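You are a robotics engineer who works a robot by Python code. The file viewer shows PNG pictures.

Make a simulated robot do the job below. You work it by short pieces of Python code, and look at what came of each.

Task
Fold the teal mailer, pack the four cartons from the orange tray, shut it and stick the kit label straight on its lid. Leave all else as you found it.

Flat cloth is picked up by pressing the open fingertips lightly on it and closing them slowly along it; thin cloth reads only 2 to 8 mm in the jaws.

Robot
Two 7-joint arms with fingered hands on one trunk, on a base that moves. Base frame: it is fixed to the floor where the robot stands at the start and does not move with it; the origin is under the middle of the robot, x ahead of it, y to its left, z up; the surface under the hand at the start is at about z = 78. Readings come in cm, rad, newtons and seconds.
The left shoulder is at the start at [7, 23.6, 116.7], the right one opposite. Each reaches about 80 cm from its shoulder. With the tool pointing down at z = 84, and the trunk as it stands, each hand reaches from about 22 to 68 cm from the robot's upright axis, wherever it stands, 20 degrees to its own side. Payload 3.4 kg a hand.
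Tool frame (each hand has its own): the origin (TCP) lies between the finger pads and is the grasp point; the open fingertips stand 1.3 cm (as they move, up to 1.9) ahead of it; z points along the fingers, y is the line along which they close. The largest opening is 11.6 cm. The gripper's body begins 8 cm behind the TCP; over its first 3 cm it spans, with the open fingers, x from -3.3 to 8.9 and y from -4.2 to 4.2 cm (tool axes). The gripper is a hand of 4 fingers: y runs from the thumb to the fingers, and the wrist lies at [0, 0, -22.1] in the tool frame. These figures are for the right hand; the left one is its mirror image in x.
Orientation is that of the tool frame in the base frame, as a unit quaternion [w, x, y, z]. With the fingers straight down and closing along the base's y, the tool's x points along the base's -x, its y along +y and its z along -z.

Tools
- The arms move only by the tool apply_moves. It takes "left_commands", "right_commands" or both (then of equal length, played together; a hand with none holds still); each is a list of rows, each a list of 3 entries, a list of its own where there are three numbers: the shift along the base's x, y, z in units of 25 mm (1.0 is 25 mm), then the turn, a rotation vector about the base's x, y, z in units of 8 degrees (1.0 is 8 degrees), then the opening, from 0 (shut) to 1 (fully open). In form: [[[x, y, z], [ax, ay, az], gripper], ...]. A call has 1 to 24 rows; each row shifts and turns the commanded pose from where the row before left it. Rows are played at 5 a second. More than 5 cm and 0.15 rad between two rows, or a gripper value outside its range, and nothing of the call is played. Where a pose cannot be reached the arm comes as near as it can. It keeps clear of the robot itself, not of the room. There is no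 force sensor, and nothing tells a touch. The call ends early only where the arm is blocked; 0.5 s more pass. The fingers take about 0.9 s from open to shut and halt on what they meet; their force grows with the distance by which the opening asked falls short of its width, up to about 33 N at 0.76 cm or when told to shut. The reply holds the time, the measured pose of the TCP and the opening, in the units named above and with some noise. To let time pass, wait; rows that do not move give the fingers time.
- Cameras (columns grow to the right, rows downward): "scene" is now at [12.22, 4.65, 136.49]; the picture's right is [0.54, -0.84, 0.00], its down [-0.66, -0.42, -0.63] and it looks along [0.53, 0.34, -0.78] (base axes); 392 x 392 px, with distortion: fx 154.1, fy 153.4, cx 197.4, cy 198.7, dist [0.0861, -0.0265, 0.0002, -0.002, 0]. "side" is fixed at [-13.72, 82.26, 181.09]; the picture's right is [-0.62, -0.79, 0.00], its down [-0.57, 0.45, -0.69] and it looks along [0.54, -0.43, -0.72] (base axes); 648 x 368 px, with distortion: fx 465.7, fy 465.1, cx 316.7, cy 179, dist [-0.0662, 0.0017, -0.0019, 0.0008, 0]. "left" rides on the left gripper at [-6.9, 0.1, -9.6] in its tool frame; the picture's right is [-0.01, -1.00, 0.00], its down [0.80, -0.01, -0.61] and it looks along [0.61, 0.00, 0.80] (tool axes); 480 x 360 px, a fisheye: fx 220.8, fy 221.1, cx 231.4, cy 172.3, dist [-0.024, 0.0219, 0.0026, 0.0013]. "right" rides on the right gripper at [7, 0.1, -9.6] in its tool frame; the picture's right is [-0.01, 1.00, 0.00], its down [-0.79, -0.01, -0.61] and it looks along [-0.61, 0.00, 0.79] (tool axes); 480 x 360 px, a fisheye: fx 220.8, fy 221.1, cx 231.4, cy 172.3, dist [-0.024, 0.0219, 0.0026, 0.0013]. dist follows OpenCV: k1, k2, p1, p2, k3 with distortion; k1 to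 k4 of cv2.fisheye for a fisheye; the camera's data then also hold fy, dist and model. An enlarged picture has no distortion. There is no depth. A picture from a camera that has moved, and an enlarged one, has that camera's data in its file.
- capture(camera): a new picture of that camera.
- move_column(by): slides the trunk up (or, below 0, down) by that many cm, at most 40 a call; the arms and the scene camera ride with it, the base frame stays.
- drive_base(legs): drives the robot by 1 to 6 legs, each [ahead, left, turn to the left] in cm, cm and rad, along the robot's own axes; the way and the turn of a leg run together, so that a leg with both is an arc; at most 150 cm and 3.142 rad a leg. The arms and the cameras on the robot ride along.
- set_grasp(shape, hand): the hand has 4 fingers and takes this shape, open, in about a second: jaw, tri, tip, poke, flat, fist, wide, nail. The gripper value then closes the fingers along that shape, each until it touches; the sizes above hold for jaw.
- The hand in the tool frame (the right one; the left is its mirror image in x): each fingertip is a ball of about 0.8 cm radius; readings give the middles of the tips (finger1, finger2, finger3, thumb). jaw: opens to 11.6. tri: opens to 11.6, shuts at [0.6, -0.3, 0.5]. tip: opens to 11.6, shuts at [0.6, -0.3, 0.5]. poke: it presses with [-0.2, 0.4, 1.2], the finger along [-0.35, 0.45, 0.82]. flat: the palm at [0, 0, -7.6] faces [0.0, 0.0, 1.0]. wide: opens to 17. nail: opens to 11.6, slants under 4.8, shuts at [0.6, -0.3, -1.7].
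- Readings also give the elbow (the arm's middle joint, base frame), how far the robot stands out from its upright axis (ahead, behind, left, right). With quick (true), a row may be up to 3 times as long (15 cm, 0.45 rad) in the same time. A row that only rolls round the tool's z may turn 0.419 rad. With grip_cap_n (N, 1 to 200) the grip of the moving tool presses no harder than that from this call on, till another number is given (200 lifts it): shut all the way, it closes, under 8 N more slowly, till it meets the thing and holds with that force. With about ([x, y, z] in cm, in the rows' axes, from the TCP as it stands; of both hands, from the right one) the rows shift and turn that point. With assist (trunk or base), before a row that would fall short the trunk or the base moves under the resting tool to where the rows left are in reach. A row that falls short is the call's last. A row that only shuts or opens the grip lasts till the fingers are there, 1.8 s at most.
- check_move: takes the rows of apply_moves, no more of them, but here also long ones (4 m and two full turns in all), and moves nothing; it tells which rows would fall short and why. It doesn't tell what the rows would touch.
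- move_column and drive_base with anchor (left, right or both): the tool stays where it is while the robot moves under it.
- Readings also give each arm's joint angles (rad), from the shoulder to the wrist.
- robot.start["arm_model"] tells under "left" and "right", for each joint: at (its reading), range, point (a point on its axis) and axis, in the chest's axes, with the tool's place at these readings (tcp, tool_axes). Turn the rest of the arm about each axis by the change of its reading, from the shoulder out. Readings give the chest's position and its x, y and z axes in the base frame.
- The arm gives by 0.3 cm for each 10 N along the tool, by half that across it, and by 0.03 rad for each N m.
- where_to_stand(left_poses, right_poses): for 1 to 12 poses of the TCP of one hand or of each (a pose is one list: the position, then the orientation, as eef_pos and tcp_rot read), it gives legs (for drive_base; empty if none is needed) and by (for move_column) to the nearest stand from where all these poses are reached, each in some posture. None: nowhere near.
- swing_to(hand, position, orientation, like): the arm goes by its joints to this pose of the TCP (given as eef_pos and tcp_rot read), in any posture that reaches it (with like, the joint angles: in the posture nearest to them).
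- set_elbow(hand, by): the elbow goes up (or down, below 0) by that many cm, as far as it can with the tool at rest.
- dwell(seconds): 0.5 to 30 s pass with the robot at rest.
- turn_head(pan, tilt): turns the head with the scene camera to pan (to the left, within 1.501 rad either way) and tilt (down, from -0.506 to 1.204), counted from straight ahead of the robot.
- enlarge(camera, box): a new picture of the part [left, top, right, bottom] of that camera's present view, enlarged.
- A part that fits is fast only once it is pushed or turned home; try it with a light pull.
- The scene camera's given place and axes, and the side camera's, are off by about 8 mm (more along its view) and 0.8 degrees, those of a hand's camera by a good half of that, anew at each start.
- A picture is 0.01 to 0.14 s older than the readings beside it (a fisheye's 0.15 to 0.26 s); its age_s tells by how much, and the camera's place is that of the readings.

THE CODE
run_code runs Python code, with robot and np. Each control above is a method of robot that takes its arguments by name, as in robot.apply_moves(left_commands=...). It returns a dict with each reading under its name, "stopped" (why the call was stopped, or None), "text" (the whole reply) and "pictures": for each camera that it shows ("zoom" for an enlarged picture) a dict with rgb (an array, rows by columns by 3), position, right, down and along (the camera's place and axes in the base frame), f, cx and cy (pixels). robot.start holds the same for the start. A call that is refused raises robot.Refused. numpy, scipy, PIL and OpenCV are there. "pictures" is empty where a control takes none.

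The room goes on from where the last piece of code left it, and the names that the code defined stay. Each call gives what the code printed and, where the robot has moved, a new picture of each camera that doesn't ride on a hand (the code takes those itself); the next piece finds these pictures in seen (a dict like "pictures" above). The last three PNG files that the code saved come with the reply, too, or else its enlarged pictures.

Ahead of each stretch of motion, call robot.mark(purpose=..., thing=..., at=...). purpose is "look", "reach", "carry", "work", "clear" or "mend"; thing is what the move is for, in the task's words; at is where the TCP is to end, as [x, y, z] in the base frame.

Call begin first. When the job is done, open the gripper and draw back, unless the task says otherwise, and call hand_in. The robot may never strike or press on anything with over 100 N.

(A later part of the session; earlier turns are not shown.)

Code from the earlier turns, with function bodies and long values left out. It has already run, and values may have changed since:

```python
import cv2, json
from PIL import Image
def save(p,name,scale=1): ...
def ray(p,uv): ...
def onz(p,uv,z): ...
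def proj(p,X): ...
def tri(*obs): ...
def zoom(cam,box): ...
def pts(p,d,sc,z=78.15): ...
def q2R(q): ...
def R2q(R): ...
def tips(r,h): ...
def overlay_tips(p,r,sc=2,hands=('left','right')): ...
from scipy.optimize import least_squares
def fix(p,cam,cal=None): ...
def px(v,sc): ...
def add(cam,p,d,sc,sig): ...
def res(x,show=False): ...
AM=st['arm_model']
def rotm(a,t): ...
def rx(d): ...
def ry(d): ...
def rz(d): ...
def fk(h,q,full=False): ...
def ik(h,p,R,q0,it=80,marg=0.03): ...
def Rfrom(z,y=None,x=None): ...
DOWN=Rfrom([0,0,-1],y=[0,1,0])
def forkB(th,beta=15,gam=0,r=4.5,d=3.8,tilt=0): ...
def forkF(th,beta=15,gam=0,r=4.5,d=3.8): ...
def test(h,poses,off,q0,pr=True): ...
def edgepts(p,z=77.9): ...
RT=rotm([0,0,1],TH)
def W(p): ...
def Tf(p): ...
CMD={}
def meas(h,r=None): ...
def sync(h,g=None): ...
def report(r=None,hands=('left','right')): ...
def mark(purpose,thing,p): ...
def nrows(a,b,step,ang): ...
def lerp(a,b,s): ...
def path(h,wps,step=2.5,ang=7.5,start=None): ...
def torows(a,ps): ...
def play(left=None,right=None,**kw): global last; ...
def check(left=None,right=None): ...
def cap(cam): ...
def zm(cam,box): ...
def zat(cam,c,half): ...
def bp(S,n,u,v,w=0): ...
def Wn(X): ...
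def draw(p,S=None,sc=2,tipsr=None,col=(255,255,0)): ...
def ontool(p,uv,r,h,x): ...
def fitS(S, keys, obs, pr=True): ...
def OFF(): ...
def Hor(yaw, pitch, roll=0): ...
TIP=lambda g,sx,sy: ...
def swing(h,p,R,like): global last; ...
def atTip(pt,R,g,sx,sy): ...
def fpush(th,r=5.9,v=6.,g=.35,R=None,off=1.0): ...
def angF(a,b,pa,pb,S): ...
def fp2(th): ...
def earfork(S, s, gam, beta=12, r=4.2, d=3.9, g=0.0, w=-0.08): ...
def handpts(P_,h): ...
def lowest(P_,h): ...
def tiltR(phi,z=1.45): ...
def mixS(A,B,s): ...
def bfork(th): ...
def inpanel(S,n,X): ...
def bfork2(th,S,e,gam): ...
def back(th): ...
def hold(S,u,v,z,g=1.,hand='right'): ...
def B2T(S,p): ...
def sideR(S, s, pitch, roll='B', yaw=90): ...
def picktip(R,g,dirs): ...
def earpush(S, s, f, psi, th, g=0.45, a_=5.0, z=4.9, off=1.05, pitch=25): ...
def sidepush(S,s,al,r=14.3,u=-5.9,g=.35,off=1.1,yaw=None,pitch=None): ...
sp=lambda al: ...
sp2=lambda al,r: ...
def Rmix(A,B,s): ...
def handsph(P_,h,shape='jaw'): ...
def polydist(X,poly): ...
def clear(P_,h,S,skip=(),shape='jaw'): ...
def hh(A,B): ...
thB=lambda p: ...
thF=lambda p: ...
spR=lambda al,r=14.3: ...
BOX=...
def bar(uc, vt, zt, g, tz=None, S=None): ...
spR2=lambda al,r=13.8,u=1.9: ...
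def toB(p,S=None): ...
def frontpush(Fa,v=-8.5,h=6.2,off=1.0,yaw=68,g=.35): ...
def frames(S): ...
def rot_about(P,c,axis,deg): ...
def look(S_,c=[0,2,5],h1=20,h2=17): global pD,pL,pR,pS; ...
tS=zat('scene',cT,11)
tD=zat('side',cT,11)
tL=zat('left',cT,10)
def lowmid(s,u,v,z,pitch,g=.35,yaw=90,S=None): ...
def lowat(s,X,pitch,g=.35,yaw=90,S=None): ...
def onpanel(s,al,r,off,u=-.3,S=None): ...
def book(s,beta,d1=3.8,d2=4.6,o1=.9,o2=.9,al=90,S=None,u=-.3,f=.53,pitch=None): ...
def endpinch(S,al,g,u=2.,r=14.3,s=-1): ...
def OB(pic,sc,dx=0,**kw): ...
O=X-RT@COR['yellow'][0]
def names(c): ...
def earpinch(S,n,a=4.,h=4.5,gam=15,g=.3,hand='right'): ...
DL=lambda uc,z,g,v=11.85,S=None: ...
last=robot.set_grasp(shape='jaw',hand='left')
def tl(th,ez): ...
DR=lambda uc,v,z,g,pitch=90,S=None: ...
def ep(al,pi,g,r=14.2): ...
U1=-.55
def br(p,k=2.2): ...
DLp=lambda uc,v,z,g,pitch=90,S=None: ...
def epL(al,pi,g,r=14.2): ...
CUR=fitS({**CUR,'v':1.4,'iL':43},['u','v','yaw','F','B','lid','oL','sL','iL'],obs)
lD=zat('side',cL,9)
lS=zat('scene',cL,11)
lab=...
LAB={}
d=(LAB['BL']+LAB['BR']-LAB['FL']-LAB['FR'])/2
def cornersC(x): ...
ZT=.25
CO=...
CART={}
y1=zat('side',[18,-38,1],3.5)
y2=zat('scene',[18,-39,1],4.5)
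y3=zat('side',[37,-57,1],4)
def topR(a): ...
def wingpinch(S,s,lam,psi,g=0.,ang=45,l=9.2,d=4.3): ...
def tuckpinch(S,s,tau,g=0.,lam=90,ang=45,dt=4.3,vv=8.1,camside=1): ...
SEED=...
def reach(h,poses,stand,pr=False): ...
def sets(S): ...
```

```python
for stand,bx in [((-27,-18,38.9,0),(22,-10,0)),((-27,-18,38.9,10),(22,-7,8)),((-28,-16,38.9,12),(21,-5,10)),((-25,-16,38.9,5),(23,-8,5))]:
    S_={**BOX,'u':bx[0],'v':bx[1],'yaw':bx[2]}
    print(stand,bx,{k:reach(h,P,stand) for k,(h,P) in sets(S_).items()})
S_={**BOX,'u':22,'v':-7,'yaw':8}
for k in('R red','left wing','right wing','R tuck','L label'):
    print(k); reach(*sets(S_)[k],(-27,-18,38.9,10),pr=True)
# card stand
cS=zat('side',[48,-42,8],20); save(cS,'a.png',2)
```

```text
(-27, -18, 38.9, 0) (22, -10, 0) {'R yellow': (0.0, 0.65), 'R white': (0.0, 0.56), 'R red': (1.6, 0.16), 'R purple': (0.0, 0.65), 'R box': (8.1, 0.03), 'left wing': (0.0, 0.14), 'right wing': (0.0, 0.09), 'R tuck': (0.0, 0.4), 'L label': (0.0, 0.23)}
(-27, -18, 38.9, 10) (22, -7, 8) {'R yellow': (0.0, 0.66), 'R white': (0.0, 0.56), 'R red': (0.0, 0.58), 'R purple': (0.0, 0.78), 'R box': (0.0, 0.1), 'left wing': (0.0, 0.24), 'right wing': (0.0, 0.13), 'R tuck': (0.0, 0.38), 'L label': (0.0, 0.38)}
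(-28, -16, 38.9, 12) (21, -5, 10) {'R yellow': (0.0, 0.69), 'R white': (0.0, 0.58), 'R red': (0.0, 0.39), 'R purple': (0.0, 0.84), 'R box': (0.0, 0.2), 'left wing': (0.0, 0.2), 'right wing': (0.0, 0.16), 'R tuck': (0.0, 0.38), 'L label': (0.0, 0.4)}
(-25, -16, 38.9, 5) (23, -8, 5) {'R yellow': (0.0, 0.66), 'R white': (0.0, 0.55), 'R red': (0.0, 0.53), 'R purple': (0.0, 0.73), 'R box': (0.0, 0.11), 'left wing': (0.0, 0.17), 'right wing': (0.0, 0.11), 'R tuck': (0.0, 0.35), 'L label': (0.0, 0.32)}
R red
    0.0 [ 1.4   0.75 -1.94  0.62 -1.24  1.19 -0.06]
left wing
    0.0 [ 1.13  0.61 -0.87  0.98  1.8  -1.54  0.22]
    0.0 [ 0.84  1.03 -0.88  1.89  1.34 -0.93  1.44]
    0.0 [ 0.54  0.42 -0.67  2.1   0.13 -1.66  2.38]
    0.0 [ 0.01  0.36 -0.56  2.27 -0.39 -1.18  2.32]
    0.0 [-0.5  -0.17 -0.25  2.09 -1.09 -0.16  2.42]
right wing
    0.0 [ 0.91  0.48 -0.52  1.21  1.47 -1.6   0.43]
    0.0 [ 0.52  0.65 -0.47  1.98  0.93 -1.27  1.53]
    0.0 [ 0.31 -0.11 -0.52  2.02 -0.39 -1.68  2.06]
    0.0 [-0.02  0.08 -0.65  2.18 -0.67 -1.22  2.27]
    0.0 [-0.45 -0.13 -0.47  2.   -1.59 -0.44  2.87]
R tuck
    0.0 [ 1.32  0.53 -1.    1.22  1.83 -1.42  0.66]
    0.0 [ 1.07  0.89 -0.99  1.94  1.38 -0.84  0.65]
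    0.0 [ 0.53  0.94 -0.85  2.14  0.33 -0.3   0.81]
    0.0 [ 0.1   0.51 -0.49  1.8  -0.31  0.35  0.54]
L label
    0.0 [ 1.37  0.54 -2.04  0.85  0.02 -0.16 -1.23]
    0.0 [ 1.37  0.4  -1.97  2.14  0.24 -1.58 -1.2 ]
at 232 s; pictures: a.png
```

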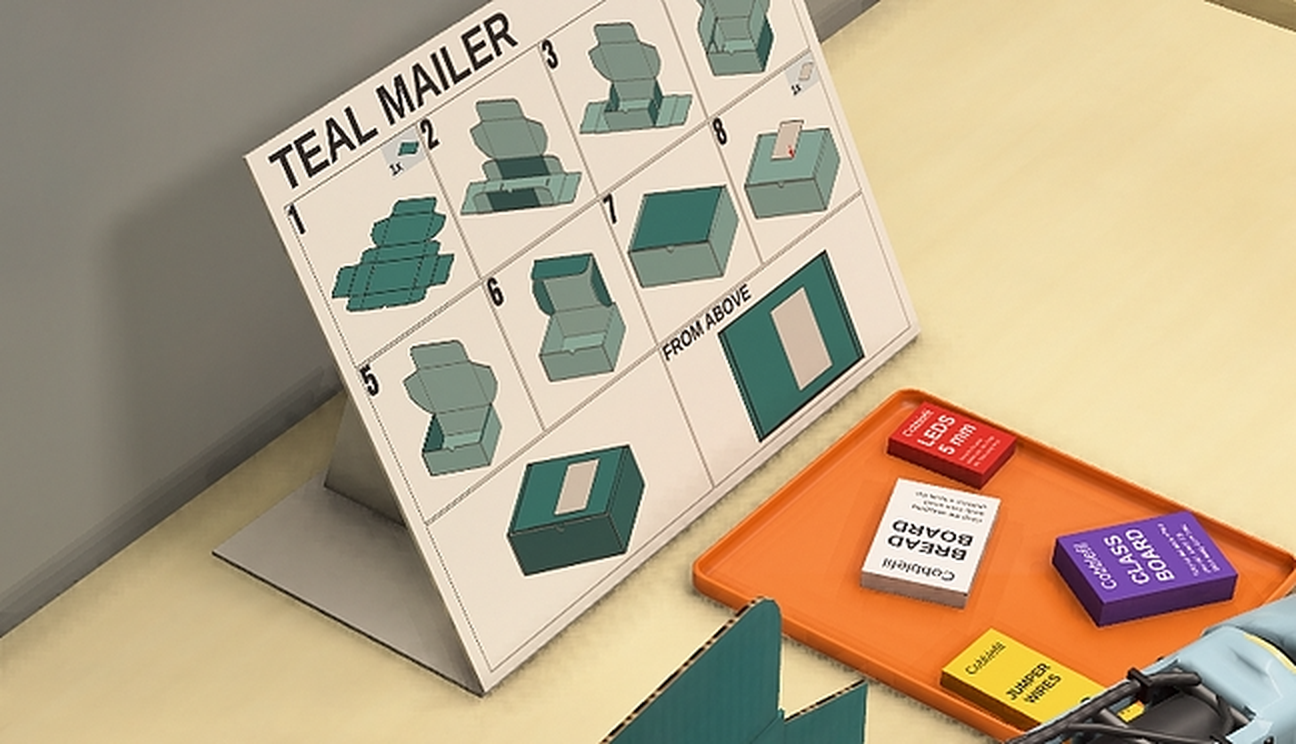

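```python
pa,Ra=meas('left'); print(toB(pa))
R0=CMD['right']
PL=[DLp(U1,11.6,3.3,.2),DLp(U1,11.6,3.3,.11),DLp(U1,11.6,3.3,.065),DLp(U1,11.6,3.25,.065)]
PR=path('right',[(R0[0]+np.array([0,0,3]),None,.75),(R0[0]+np.array([-.5,-1.5,11.5]),None,.6)],step=3)
mark('carry','teal mailer (slide it nearer the tray)',[20,5.5,3.8])
play(left=PL,right=PR); report()
c0=np.array(last['robot x, y, heading'])
last=robot.drive_base(legs=[[3.3,-17.4,0.21]])
print(last['stopped'],last['robot x, y, heading'])
sync('left');sync('right'); report()
```

```text
[-0.42342203 11.87542119  3.37      ]
left p [ 8.75 13.07  3.64] err [ 0.1   0.22 -0.11] rot err [-0.1 -0.1 -0. ] w 1.03 q [0.93, 0.71, -1.264, 1.929, 1.075, -1.604, -0.405]
   tips [[6.79, 12.04, 3.26], [10.68, 12.03, 3.33], [10.67, 14.15, 3.26], [6.78, 14.0, 3.27]]
right p [ 8.46 -2.58 12.9 ] err [ 0.07 -0.13  0.05] rot err [0.  0.1 0.1] w 6.97 q [1.18, 0.384, -1.288, 1.836, 1.248, -1.78, -0.241]
   tips [[6.45, 1.65, 12.48], [10.1, 1.76, 12.43], [10.47, -6.8, 12.4], [6.63, -6.96, 12.36]]
t 233.7 chest [-32.    0.2  38.8]
None [5.63, -0.71, 0.453]
left p [10.22  4.54  3.7 ] err [0. 0. 0.] rot err [0. 0. 0.] w 0.98 q [0.932, 0.705, -1.265, 1.925, 1.075, -1.609, -0.403]
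   tips [[8.53, 3.12, 3.31], [12.33, 3.93, 3.38], [11.87, 6.0, 3.33], [8.1, 5.03, 3.34]]
right p [ 13.22 -10.77  12.85] err [0. 0. 0.] rot err [0. 0. 0.] w 6.99 q [1.18, 0.384, -1.288, 1.836, 1.248, -1.782, -0.241]
   tips [[10.36, -7.06, 12.43], [13.98, -6.11, 12.3], [16.07, -14.48, 12.35], [12.36, -15.45, 12.32]]
t 236.0 chest [-26.9 -16.7  38.9]
at 236 s; pictures: scene, side
```

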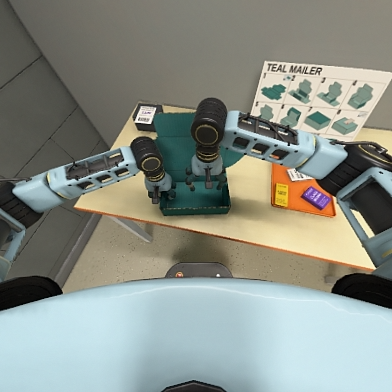

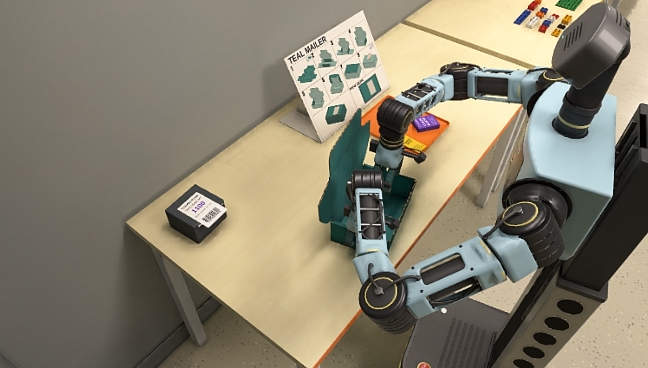

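```python
pl,Rl_=meas('left'); yw=np.degrees(np.arctan2(Rl_[1,0],Rl_[0,0])); print(yw)
off=np.array([-.45,11.85,0]); c=pl-rz(yw)@off; BOX.update(u=c[0],v=c[1],yaw=yw); print(BOX['u'],BOX['v'])
NEW={**BOX,'u':21.5,'v':-6.5,'yaw':11.}
PL=path('left',[[B2T(NEW,[-.45,11.85,pl[2]]),sideR(NEW,1,90,'A',90),.065]],step=1.3)
cy=CART['yellow']
PR=path('right',[(np.array([14,-20,13.5]),topR(8),.6),(np.array([19,-35,12]),topR(0),.6),(np.array([cy[0]+.3,cy[1],8.5]),topR(cy[2]),.6)],step=3)
mark('reach','yellow carton',[cy[0],cy[1],2])
play(left=PL,right=PR); report()
BOX.update(NEW); CUR.update(u=21.5,v=-6.5,yaw=11,F=87,B=90.5,lid=-3,oL=88,sL=103,iL=78,roll=0)
pR=cap('right'); pD=zat('side',[24,-20,3],22); pS=zat('scene',B2T(BOX,[0,0,5]),18)
save(draw(pR,None,2.5,last),'a.png'); save(draw(pD,CUR,2,last),'b.png'); save(draw(pS,CUR,2,last),'c.png')
```

```text
14.047927519893019
13.534092177751141 -6.848089353236656
left p [18.98  4.89  3.72] err [ 0.18 -0.16  0.02] rot err [ 0.1 -0.2  0.1] w 0.96 q [1.035, 0.503, -1.248, 1.518, 1.101, -1.585, -0.654]
   tips [[17.21, 3.55, 3.33], [21.06, 4.17, 3.41], [20.7, 6.26, 3.35], [17.01, 5.5, 3.36]]
right p [ 21.53 -40.11   8.58] err [0.15 0.13 0.08] rot err [-0.2  0.   0.2] w 6.99 q [0.925, 1.26, -1.1, 1.943, 1.34, -1.499, -0.651]
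   tips [[19.94, -35.7, 8.14], [23.68, -35.91, 8.02], [23.11, -44.51, 8.1], [19.28, -44.3, 8.06]]
t 240.0 chest [-27.  -16.8  38.9]
at 240 s; pictures: scene, side, a.png, b.png, c.png
```

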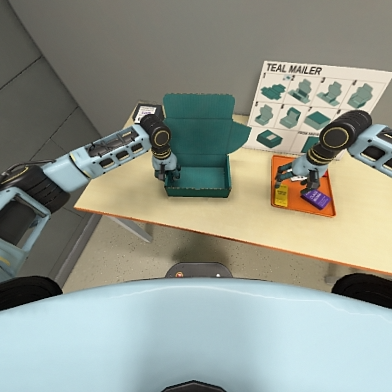

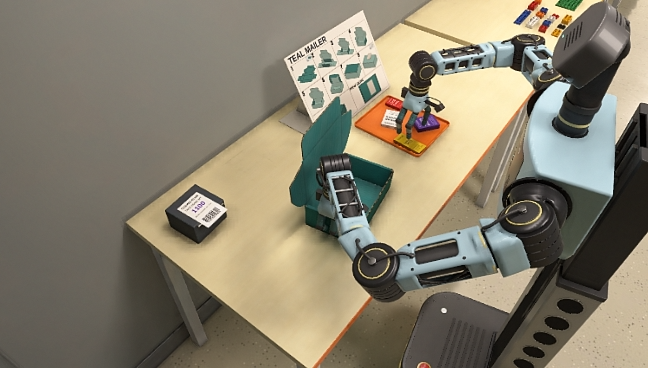

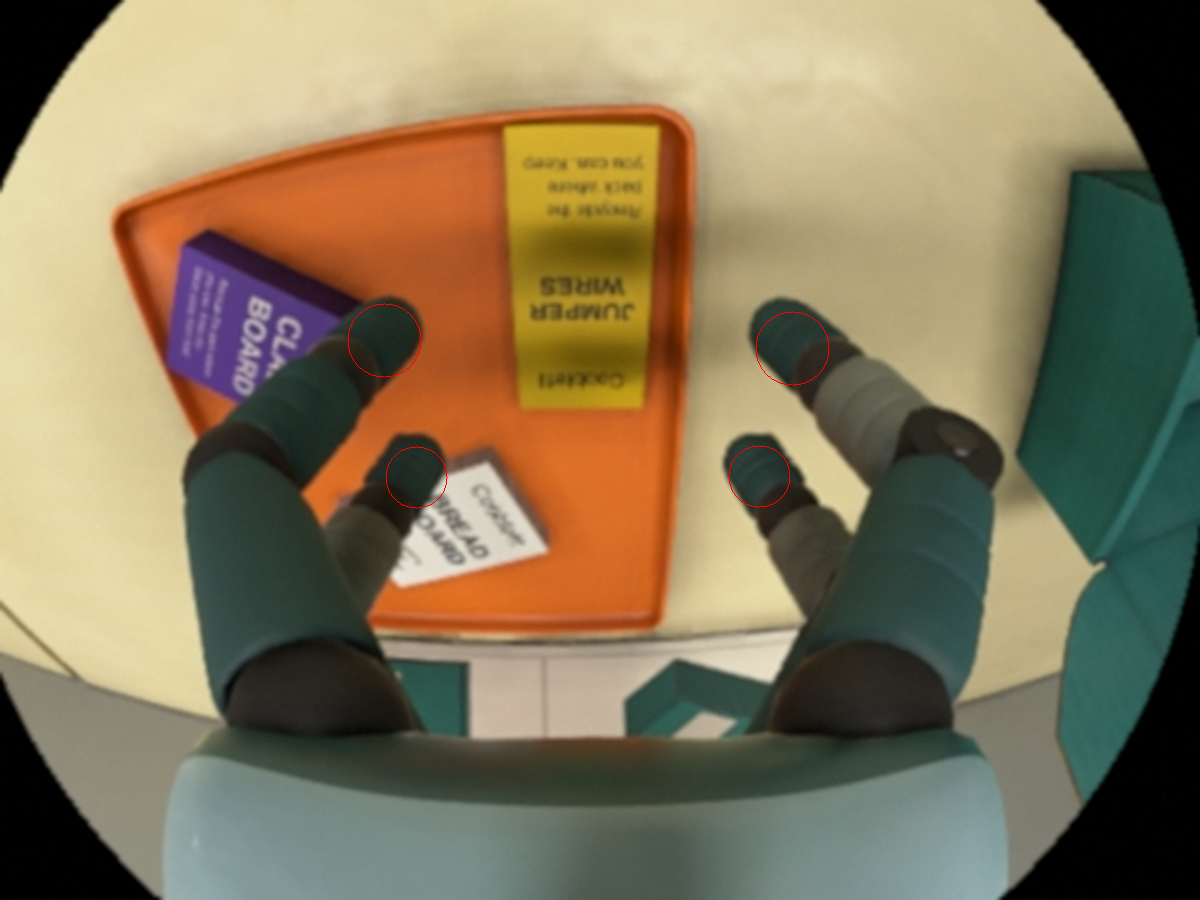

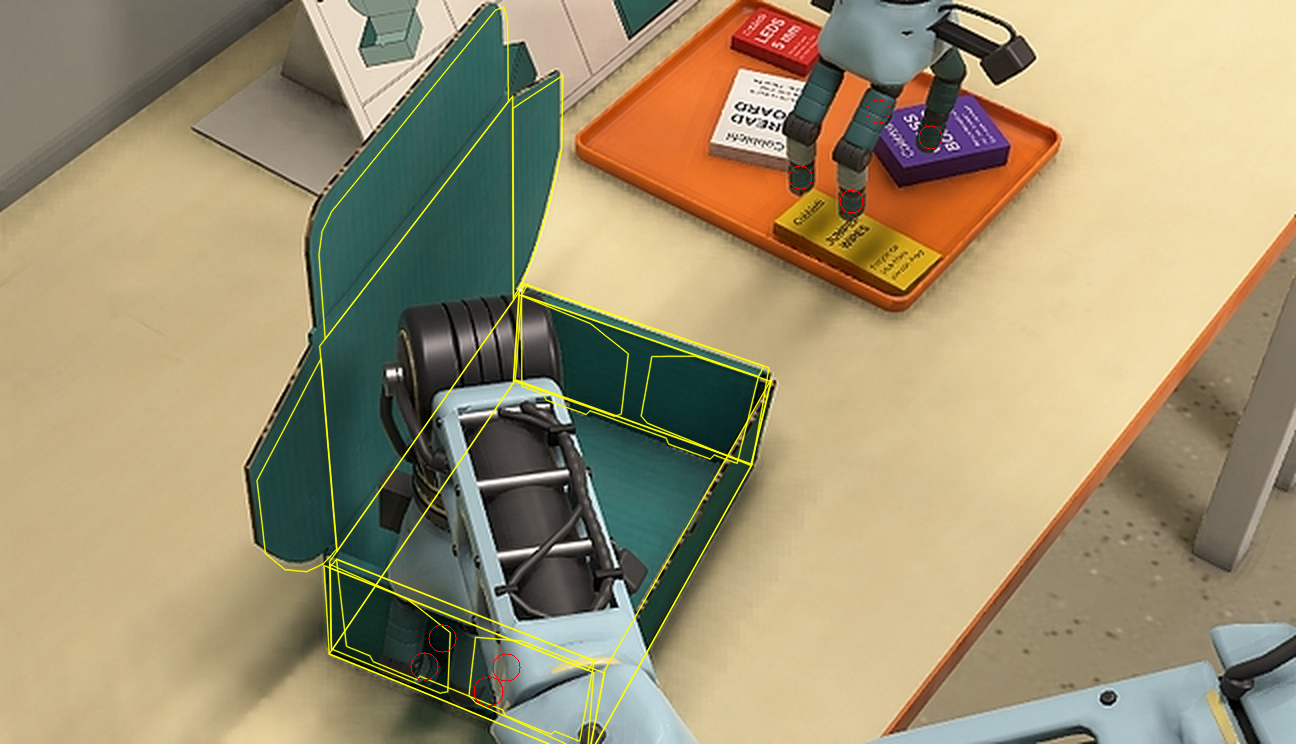

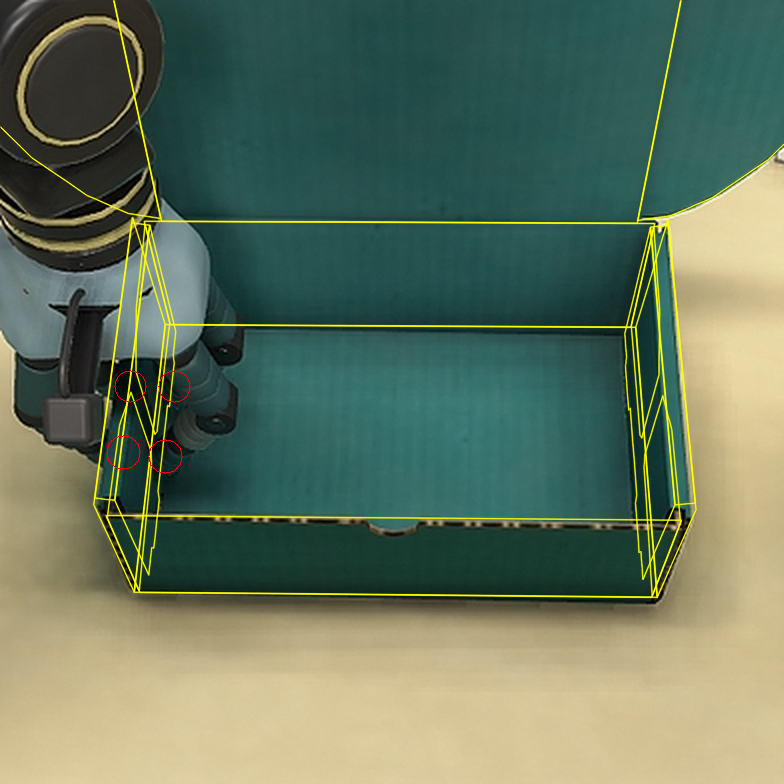

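```python
import inspect, time
print(CART, BOX, CUR)
report()
```

```text
{'yellow': array([ 21.07775428, -40.23775617,  -3.80185655,   9.95326502,
         4.45090662,   1.4319601 ]), 'white': array([ 32.56442952, -47.54908272, 109.26139123,   8.51286077,
         5.67031106,   1.48345568]), 'red': array([ 36.23194491, -55.75700128,   3.28147864,   5.87980118,
         4.08246489,   1.52991437]), 'purple': array([ 22.15427559, -52.51774492,  55.79533888,   7.98517565,
         5.71417305,   2.10662827])} {'u': 21.5, 'v': -6.5, 'yaw': 11.0, 'z': 0.25, 'tilt': 0, 'F': 66.24, 'eFL': 68, 'eFR': 71.39, 'B': 52.69, 'eBL': 69, 'lid': -2.14, 'oL': 28.34, 'eBR': 68.32, 'oR': 38, 'roll': 0} {'u': 21.5, 'v': -6.5, 'yaw': 11, 'z': 0.25, 'tilt': 0, 'F': 87, 'eFL': 90, 'eFR': 90, 'B': 90.5, 'eBL': 90, 'lid': -3, 'oL': 88, 'eBR': 90, 'oR': 87.5, 'roll': 0, 'sR': 103, 'iR': 78, 'sL': 103, 'iL': 78}
left p [18.98  4.89  3.72] err [ 0.18 -0.16  0.02] rot err [ 0.1 -0.2  0.1] w 0.96 q [1.035, 0.503, -1.248, 1.518, 1.101, -1.585, -0.654]
   tips [[17.21, 3.55, 3.33], [21.06, 4.17, 3.41], [20.7, 6.26, 3.35], [17.01, 5.5, 3.36]]
right p [ 21.53 -40.11   8.58] err [0.15 0.13 0.08] rot err [-0.2  0.   0.2] w 6.99 q [0.925, 1.26, -1.1, 1.943, 1.34, -1.499, -0.651]
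   tips [[19.94, -35.7, 8.14], [23.68, -35.91, 8.02], [23.11, -44.51, 8.1], [19.28, -44.3, 8.06]]
t 240.0 chest [-27.  -16.8  38.9]
at 240 s; pictures: none, as the robot has not moved
```

```python
pS=zat('scene',[27,-47,1],16); pD=zat('side',[27,-47,1],16); pR=cap('right')
def drawC(p,sc,keys=None):
    im=cv2.resize(p['rgb'],None,fx=sc,fy=sc,interpolation=cv2.INTER_CUBIC).copy()
    for k,c in CART.items():
        if keys and k not in keys: continue
        R=rz(c[2]); P=np.array([[c[0],c[1],c[5]]])+np.array([[1,1,0],[1,-1,0],[-1,-1,0],[-1,1,0]])*[c[3]/2,c[4]/2,0]@R.T
        uv=(proj(p,W(P))+.5)*sc-.5
        for q in uv: cv2.circle(im,tuple(np.round(q).astype(int)),2,(0,255,0),-1)
    return im
save(drawC(pS,2),'a.png'); save(drawC(pD,2),'b.png'); save(drawC(pR,2.5),'c.png')
```

```text
Traceback (most recent call last):
  File "code134", line 10, in <module>
    save(drawC(pS,2),'a.png'); save(drawC(pD,2),'b.png'); save(drawC(pR,2.5),'c.png')
         ~~~~~^^^^^^
  File "code134", line 7, in drawC
    uv=(proj(p,W(P))+.5)*sc-.5
               ~^^^
  File "code12", line 3, in W
    def W(p): return O+RT@np.array(p,float)
                       ~~^~~~~~~~~~~~~~~~~~
ValueError: matmul: Input operand 1 has a mismatch in its core dimension 0, with gufunc signature (n?,k),(k,m?)->(n?,m?) (size 4 is different from 3)
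at 240 s; pictures: 539_zoom.png, 541_zoom.png
```

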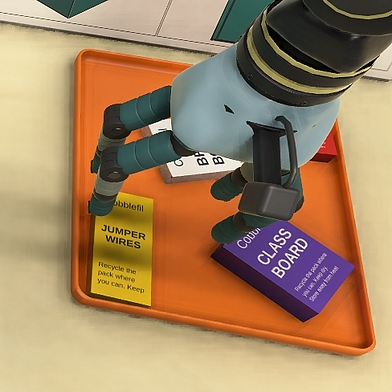

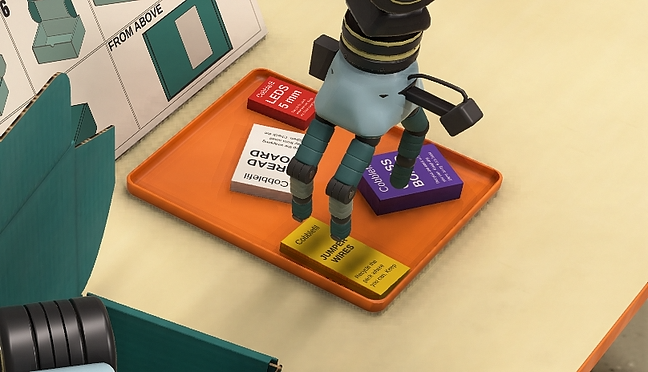

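```python
Wn=lambda P: O+np.array(P,float).reshape(-1,3)@RT.T
def corn(c,z=None):
    return np.array([[c[0],c[1],c[5] if z is None else z]])+np.array([[1,1,0],[1,-1,0],[-1,-1,0],[-1,1,0]])*[c[3]/2,c[4]/2,0]@rz(c[2]).T
def drawC(p,sc,keys=None,extra=None):
    im=cv2.resize(p['rgb'],None,fx=sc,fy=sc,interpolation=cv2.INTER_CUBIC).copy()
    for k,c in CART.items():
        if keys and k not in keys: continue
        uv=(proj(p,Wn(corn(c)))+.5)*sc-.5
        for q in uv: cv2.circle(im,tuple(np.round(q).astype(int)),2,(0,255,0),-1)
    if extra is not None:
        for q in (proj(p,Wn(extra))+.5)*sc-.5: cv2.circle(im,tuple(np.round(q).astype(int)),2,(0,0,255),-1)
    return im
pZ=zat('right',[21,-40,1],9)
save(drawC(pR,2.5),'a.png'); save(drawC(pZ,2.5),'b.png')
print(pZ['rgb'].shape)
```

```text
(480, 480, 3)
at 240 s; pictures: a.png, b.png
```

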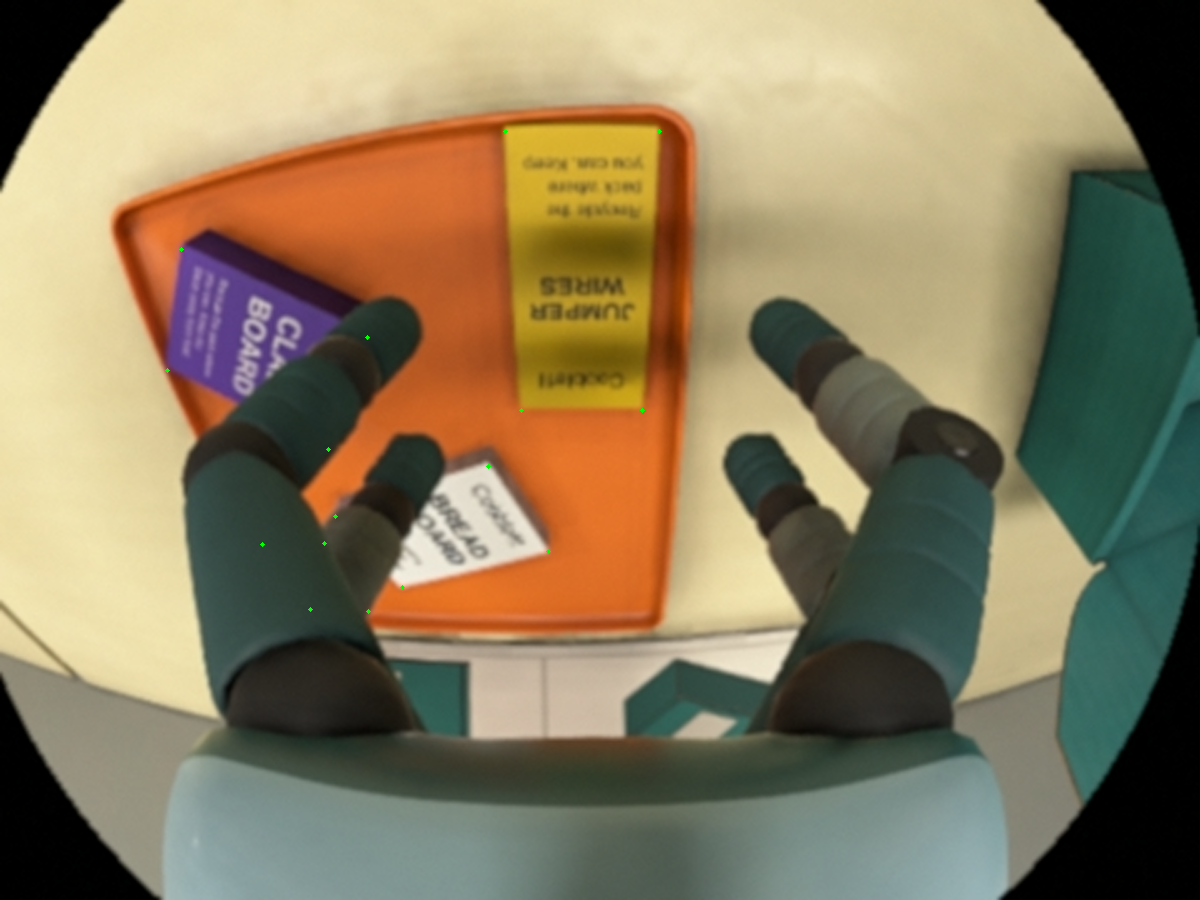

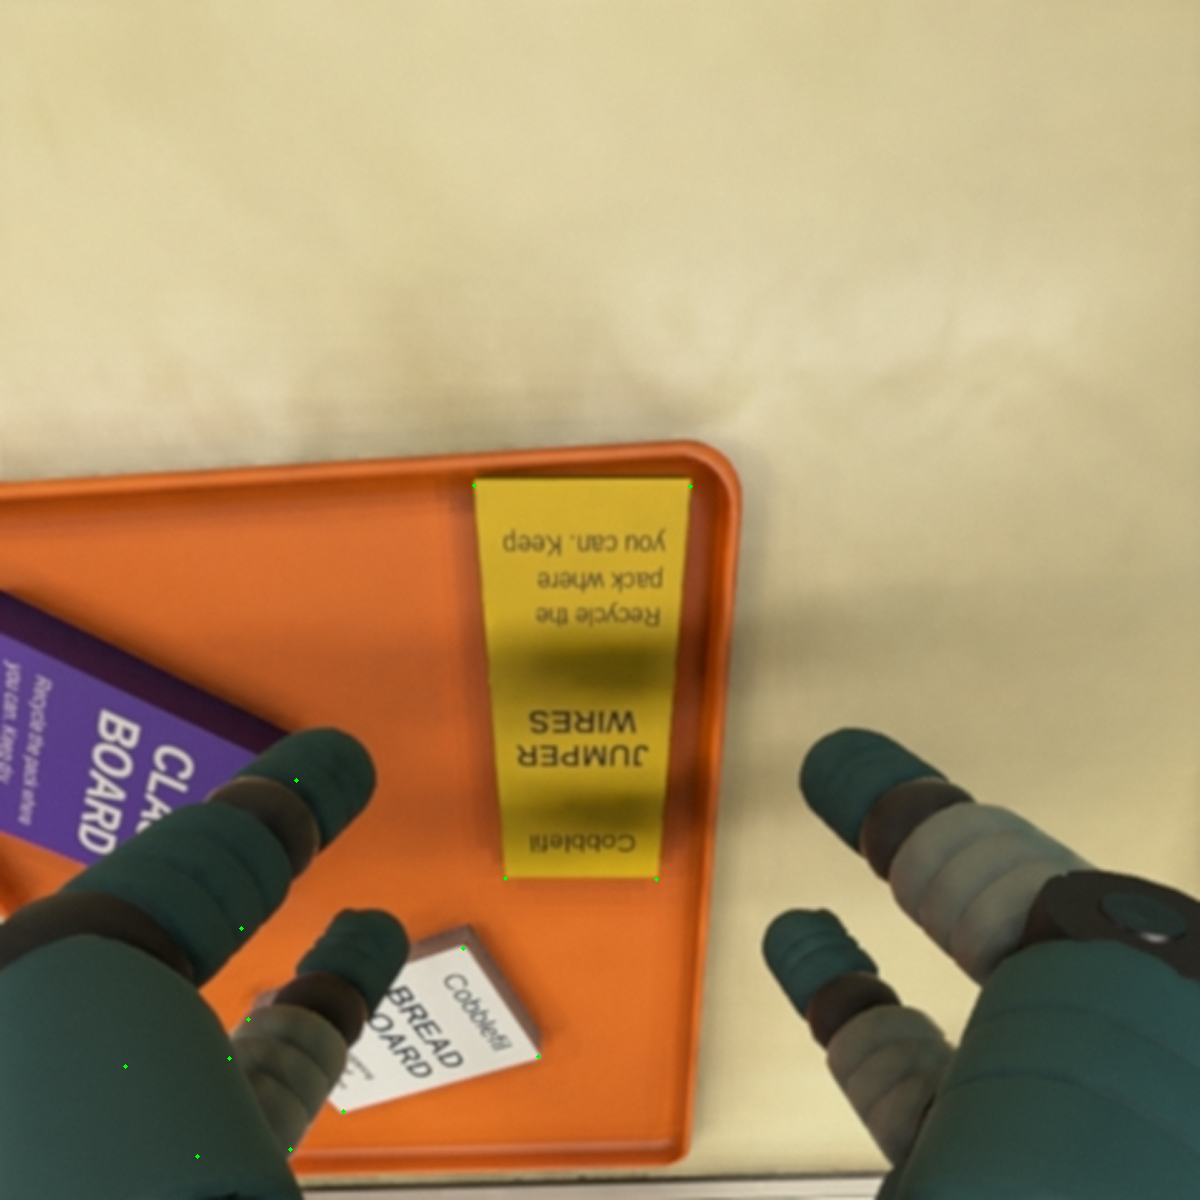

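```python
big=cv2.resize(pZ['rgb'],None,fx=2.5,fy=2.5,interpolation=cv2.INTER_CUBIC)
Image.fromarray(big[420:1000,600:800]).resize((600,1740),Image.LANCZOS).save('a.png')
for y in (520,600,700,800,870,1000,1100):
    row=big[y-3:y+4].mean(0)
    print(y,[(x,tuple(row[x].astype(int))) for x in range(660+ (520-y)//20,748+(520-y)//16,4)])
def onT(p,uv,sc,z): return Tf(onz(p,px(uv,sc),77.9+z))
```

```text
520 [(660, (np.int64(205), np.int64(168), np.int64(47))), (664, (np.int64(204), np.int64(167), np.int64(46))), (668, (np.int64(204), np.int64(167), np.int64(46))), (672, (np.int64(206), np.int64(168), np.int64(46))), (676, (np.int64(205), np.int64(168), np.int64(46))), (680, (np.int64(205), np.int64(168), np.int64(45))), (684, (np.int64(201), np.int64(161), np.int64(49))), (688, (np.int64(161), np.int64(109), np.int64(31))), (692, (np.int64(140), np.int64(70), np.int64(28))), (696, (np.int64(144), np.int64(70), np.int64(37))), (700, (np.int64(140), np.int64(65), np.int64(33))), (704, (np.int64(136), np.int64(59), np.int64(26))), (708, (np.int64(129), np.int64(52), np.int64(13))), (712, (np.int64(127), np.int64(48), np.int64(4))), (716, (np.int64(133), np.int64(48), np.int64(0))), (720, (np.int64(146), np.int64(53), np.int64(2))), (724, (np.int64(151), np.int64(52), np.int64(0))), (728, (np.int64(172), np.int64(71), np.int64(15))), (732, (np.int64(203), np.int64(105), np.int64(51))), (736, (np.int64(197), np.int64(108), np.int64(57))), (740, (np.int64(174), np.int64(112), np.int64(70))), (744, (np.int64(176), np.int64(152), np.int64(117)))]
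600 [(656, (np.int64(201), np.int64(164), np.int64(43))), (660, (np.int64(200), np.int64(164), np.int64(44))), (664, (np.int64(200), np.int64(163), np.int64(42))), (668, (np.int64(200), np.int64(163), np.int64(42))), (672, (np.int64(199), np.int64(163), np.int64(42))), (676, (np.int64(199), np.int64(161), np.int64(44))), (680, (np.int64(174), np.int64(127), np.int64(34))), (684, (np.int64(136), np.int64(69), np.int64(18))), (688, (np.int64(139), np.int64(65), np.int64(29))), (692, (np.int64(137), np.int64(64), np.int64(32))), (696, (np.int64(132), np.int64(62), np.int64(30))), (700, (np.int64(125), np.int64(55), np.int64(22))), (704, (np.int64(115), np.int64(46), np.int64(9))), (708, (np.int64(111), np.int64(40), np.int64(0))), (712, (np.int64(126), np.int64(46), np.int64(2))), (716, (np.int64(136), np.int64(50), np.int64(1))), (720, (np.int64(142), np.int64(54), np.int64(3))), (724, (np.int64(173), np.int64(80), np.int64(28))), (728, (np.int64(199), np.int64(105), np.int64(53))), (732, (np.int64(174), np.int64(98), np.int64(51))), (736, (np.int64(157), np.int64(119), np.int64(84))), (740, (np.int64(152), np.int64(135), np.int64(101)))]
700 [(651, (np.int64(145), np.int64(117), np.int64(19))), (655, (np.int64(148), np.int64(120), np.int64(20))), (659, (np.int64(149), np.int64(120), np.int64(20))), (663, (np.int64(149), np.int64(121), np.int64(20))), (667, (np.int64(151), np.int64(122), np.int64(25))), (671, (np.int64(131), np.int64(94), np.int64(18))), (675, (np.int64(106), np.int64(54), np.int64(6))), (679, (np.int64(110), np.int64(49), np.int64(15))), (683, (np.int64(111), np.int64(49), np.int64(18))), (687, (np.int64(113), np.int64(51), np.int64(20))), (691, (np.int64(112), np.int64(49), np.int64(19))), (695, (np.int64(111), np.int64(48), np.int64(16))), (699, (np.int64(107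), np.int64(43), np.int64(7))), (703, (np.int64(115), np.int64(44), np.int64(1))), (707, (np.int64(134), np.int64(51), np.int64(3))), (711, (np.int64(140), np.int64(53), np.int64(1))), (715, (np.int64(154), np.int64(65), np.int64(11))), (719, (np.int64(170), np.int64(82), np.int64(29))), (723, (np.int64(159), np.int64(84), np.int64(37))), (727, (np.int64(145), np.int64(102), np.int64(64))), (731, (np.int64(137), np.int64(119), np.int64(82))), (735, (np.int64(137), np.int64(123), np.int64(86)))]
800 [(646, (np.int64(114), np.int64(89), np.int64(8))), (650, (np.int64(116), np.int64(91), np.int64(9))), (654, (np.int64(118), np.int64(93), np.int64(10))), (658, (np.int64(120), np.int64(94), np.int64(12))), (662, (np.int64(115), np.int64(85), np.int64(15))), (666, (np.int64(91), np.int64(49), np.int64(4))), (670, (np.int64(91), np.int64(40), np.int64(9))), (674, (np.int64(91), np.int64(39), np.int64(11))), (678, (np.int64(91), np.int64(39), np.int64(12))), (682, (np.int64(89), np.int64(38), np.int64(11))), (686, (np.int64(86), np.int64(36), np.int64(8))), (690, (np.int64(84), np.int64(34), np.int64(6))), (694, (np.int64(83), np.int64(30), np.int64(0))), (698, (np.int64(90), np.int64(32), np.int64(0))), (702, (np.int64(100), np.int64(35), np.int64(1))), (706, (np.int64(115), np.int64(44), np.int64(5))), (710, (np.int64(143), np.int64(66), np.int64(21))), (714, (np.int64(152), np.int64(78), np.int64(33))), (718, (np.int64(143), np.int64(93), np.int64(55))), (722, (np.int64(134), np.int64(111), np.int64(75))), (726, (np.int64(131), np.int64(114), np.int64(79)))]
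870 [(642, (np.int64(206), np.int64(166), np.int64(28))), (646, (np.int64(206), np.int64(166), np.int64(27))), (650, (np.int64(208), np.int64(167), np.int64(28))), (654, (np.int64(210), np.int64(165), np.int64(33))), (658, (np.int64(195), np.int64(130), np.int64(30))), (662, (np.int64(184), np.int64(95), np.int64(30))), (666, (np.int64(190), np.int64(93), np.int64(38))), (670, (np.int64(186), np.int64(90), np.int64(36))), (674, (np.int64(184), np.int64(89), np.int64(35))), (678, (np.int64(181), np.int64(85), np.int64(32))), (682, (np.int64(174), np.int64(81), np.int64(28))), (686, (np.int64(166), np.int64(75), np.int64(23))), (690, (np.int64(158), np.int64(68), np.int64(16))), (694, (np.int64(154), np.int64(66), np.int64(13))), (698, (np.int64(147), np.int64(58), np.int64(7))), (702, (np.int64(162), np.int64(67), np.int64(12))), (706, (np.int64(193), np.int64(94), np.int64(32))), (710, (np.int64(187), np.int64(104), np.int64(47))), (714, (np.int64(170), np.int64(129), np.int64(84))), (718, (np.int64(161), np.int64(141), np.int64(99))), (722, (np.int64(162), np.int64(144), np.int64(102)))]
1000 [(636, (np.int64(223), np.int64(113), np.int64(41))), (640, (np.int64(222), np.int64(112), np.int64(41))), (644, (np.int64(222), np.int64(113), np.int64(41))), (648, (np.int64(222), np.int64(113), np.int64(41))), (652, (np.int64(219), np.int64(110), np.int64(38))), (656, (np.int64(217), np.int64(109), np.int64(38))), (660, (np.int64(216), np.int64(108), np.int64(38))), (664, (np.int64(214), np.int64(106), np.int64(36))), (668, (np.int64(213), np.int64(104), np.int64(34))), (672, (np.int64(211), np.int64(102), np.int64(33))), (676, (np.int64(204), np.int64(97), np.int64(30))), (680, (np.int64(191), np.int64(88), np.int64(24))), (684, (np.int64(180), np.int64(80), np.int64(19))), (688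, (np.int64(171), np.int64(73), np.int64(15))), (692, (np.int64(177), np.int64(77), np.int64(16))), (696, (np.int64(210), np.int64(107), np.int64(39))), (700, (np.int64(199), np.int64(116), np.int64(57))), (704, (np.int64(177), np.int64(138), np.int64(91))), (708, (np.int64(170), np.int64(149), np.int64(104))), (712, (np.int64(176), np.int64(158), np.int64(112))), (716, (np.int64(184), np.int64(166), np.int64(120)))]
1100 [(631, (np.int64(210), np.int64(103), np.int64(35))), (635, (np.int64(209), np.int64(103), np.int64(35))), (639, (np.int64(210), np.int64(104), np.int64(36))), (643, (np.int64(208), np.int64(103), np.int64(36))), (647, (np.int64(206), np.int64(101), np.int64(36))), (651, (np.int64(206), np.int64(100), np.int64(35))), (655, (np.int64(206), np.int64(101), np.int64(35))), (659, (np.int64(205), np.int64(100), np.int64(32))), (663, (np.int64(206), np.int64(100), np.int64(32))), (667, (np.int64(208), np.int64(100), np.int64(32))), (671, (np.int64(201), np.int64(94), np.int64(28))), (675, (np.int64(187), np.int64(84), np.int64(21))), (679, (np.int64(176), np.int64(77), np.int64(20))), (683, (np.int64(170), np.int64(72), np.int64(19))), (687, (np.int64(194), np.int64(93), np.int64(34))), (691, (np.int64(204), np.int64(117), np.int64(59))), (695, (np.int64(181), np.int64(133), np.int64(88))), (699, (np.int64(168), np.int64(148), np.int64(107))), (703, (np.int64(176), np.int64(158), np.int64(116))), (707, (np.int64(187), np.int64(169), np.int64(125)))]
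at 240 s; pictures: a.png
```

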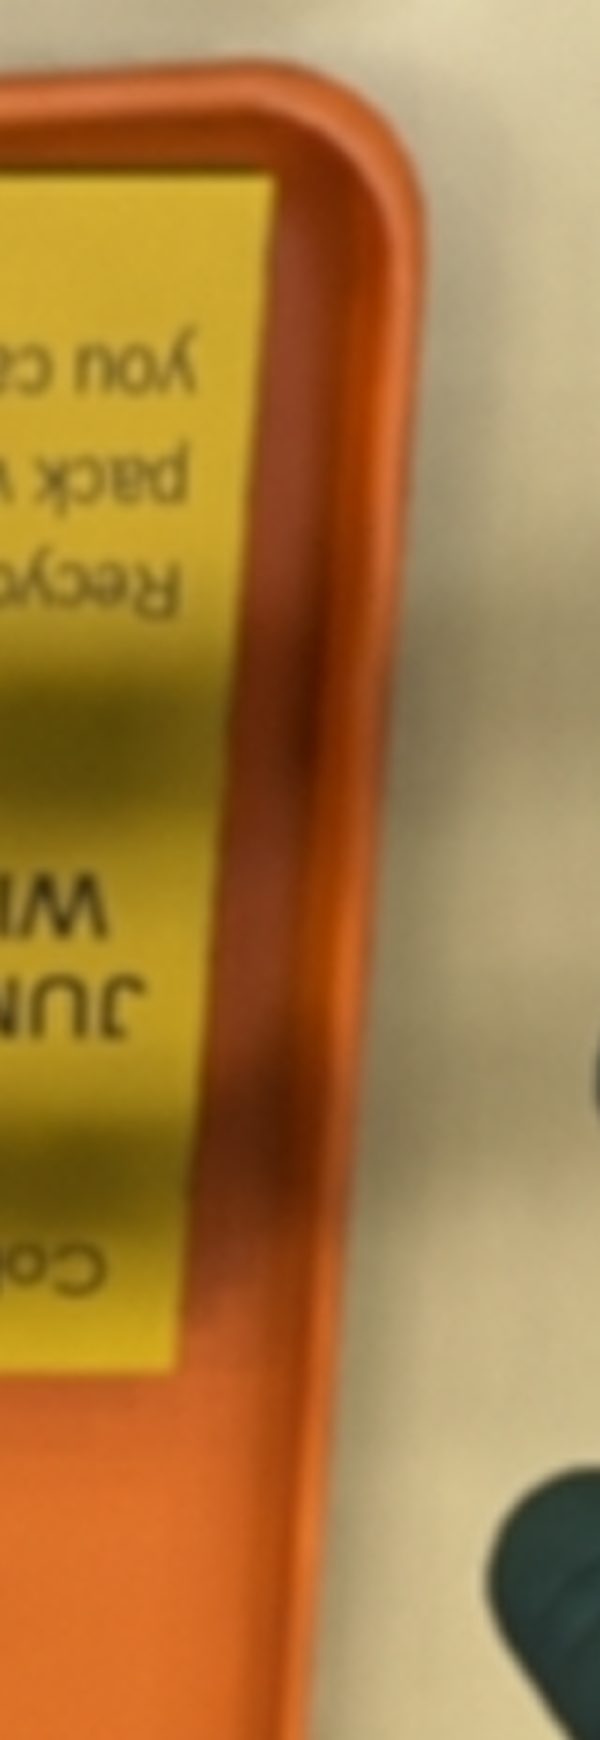

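```python
for y,xc,xi,xo in ((520,687,727,741),(600,681,722,734),(700,672,714,726),(800,664,707,718),(870,658,702,713)):
    print(y,'carton',onT(pZ,[xc,y],2.5,1.43).round(2),'rim in',onT(pZ,[xi,y],2.5,1.1).round(2),'out',onT(pZ,[xo,y],2.5,1.1).round(2))
for q in ([474,479],[691,477],[657,877],[506,877]): print(onT(pZ,q,2.5,1.43).round(2))
print('front rim in',onT(pZ,[480,470],2.5,1.1).round(2),onT(pZ,[680,457],2.5,1.1).round(2),onT(pZ,[20,500],2.5,1.1).round(2))
print(Tf(pZ['position']))
# rim height by triangulation of the rim's corners from side+right
```

```text
520 carton [ 16.88 -37.72   1.43] rim in [ 16.99 -36.82   1.1 ] out [ 17.01 -36.52   1.1 ]
600 carton [ 18.48 -37.81   1.43] rim in [ 18.62 -36.83   1.1 ] out [ 18.64 -36.55   1.1 ]
700 carton [ 20.79 -37.97   1.43] rim in [ 20.99 -36.88   1.1 ] out [ 21.   -36.58   1.1 ]
800 carton [ 23.57 -38.14   1.43] rim in [ 23.83 -36.91   1.1 ] out [ 23.85 -36.61   1.1 ]
870 carton [ 25.87 -38.28   1.43] rim in [ 26.18 -36.95   1.1 ] out [ 26.2  -36.62   1.1 ]
[ 15.86 -42.12   1.43]
[ 16.11 -37.67   1.43]
[ 26.12 -38.31   1.43]
[ 25.85 -42.76   1.43]
front rim in [ 15.73 -42.02   1.1 ] [ 15.78 -37.86   1.1 ] [ 15.64 -51.93   1.1 ]
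[ 14.38446032 -39.7950808   17.94288893]
at 240 s; pictures: none, as the robot has not moved
```

```python
T_=Tf(tips(last,'right'))
p1=zat('scene',T_[0],4); p2=zat('side',T_[:2].mean(0),4); p3=zat('right',T_[0],2)
def dt(p,sc):
    im=cv2.resize(br(p),None,fx=sc,fy=sc,interpolation=cv2.INTER_CUBIC).copy()
    for t in tips(last,'right'):
        q=(proj(p,t)[0]+.5)*sc-.5; r=np.linalg.norm(proj(p,t+.8*np.array(p['right']))[0]-proj(p,t)[0])*sc
        cv2.circle(im,tuple(np.round(q).astype(int)),int(r),(255,255,0),1)
    return im
save(dt(p1,2),'a.png'); save(dt(p2,2),'b.png'); save(dt(p3,2),'c.png')
```

```text
at 240 s; pictures: a.png, b.png, c.png
```

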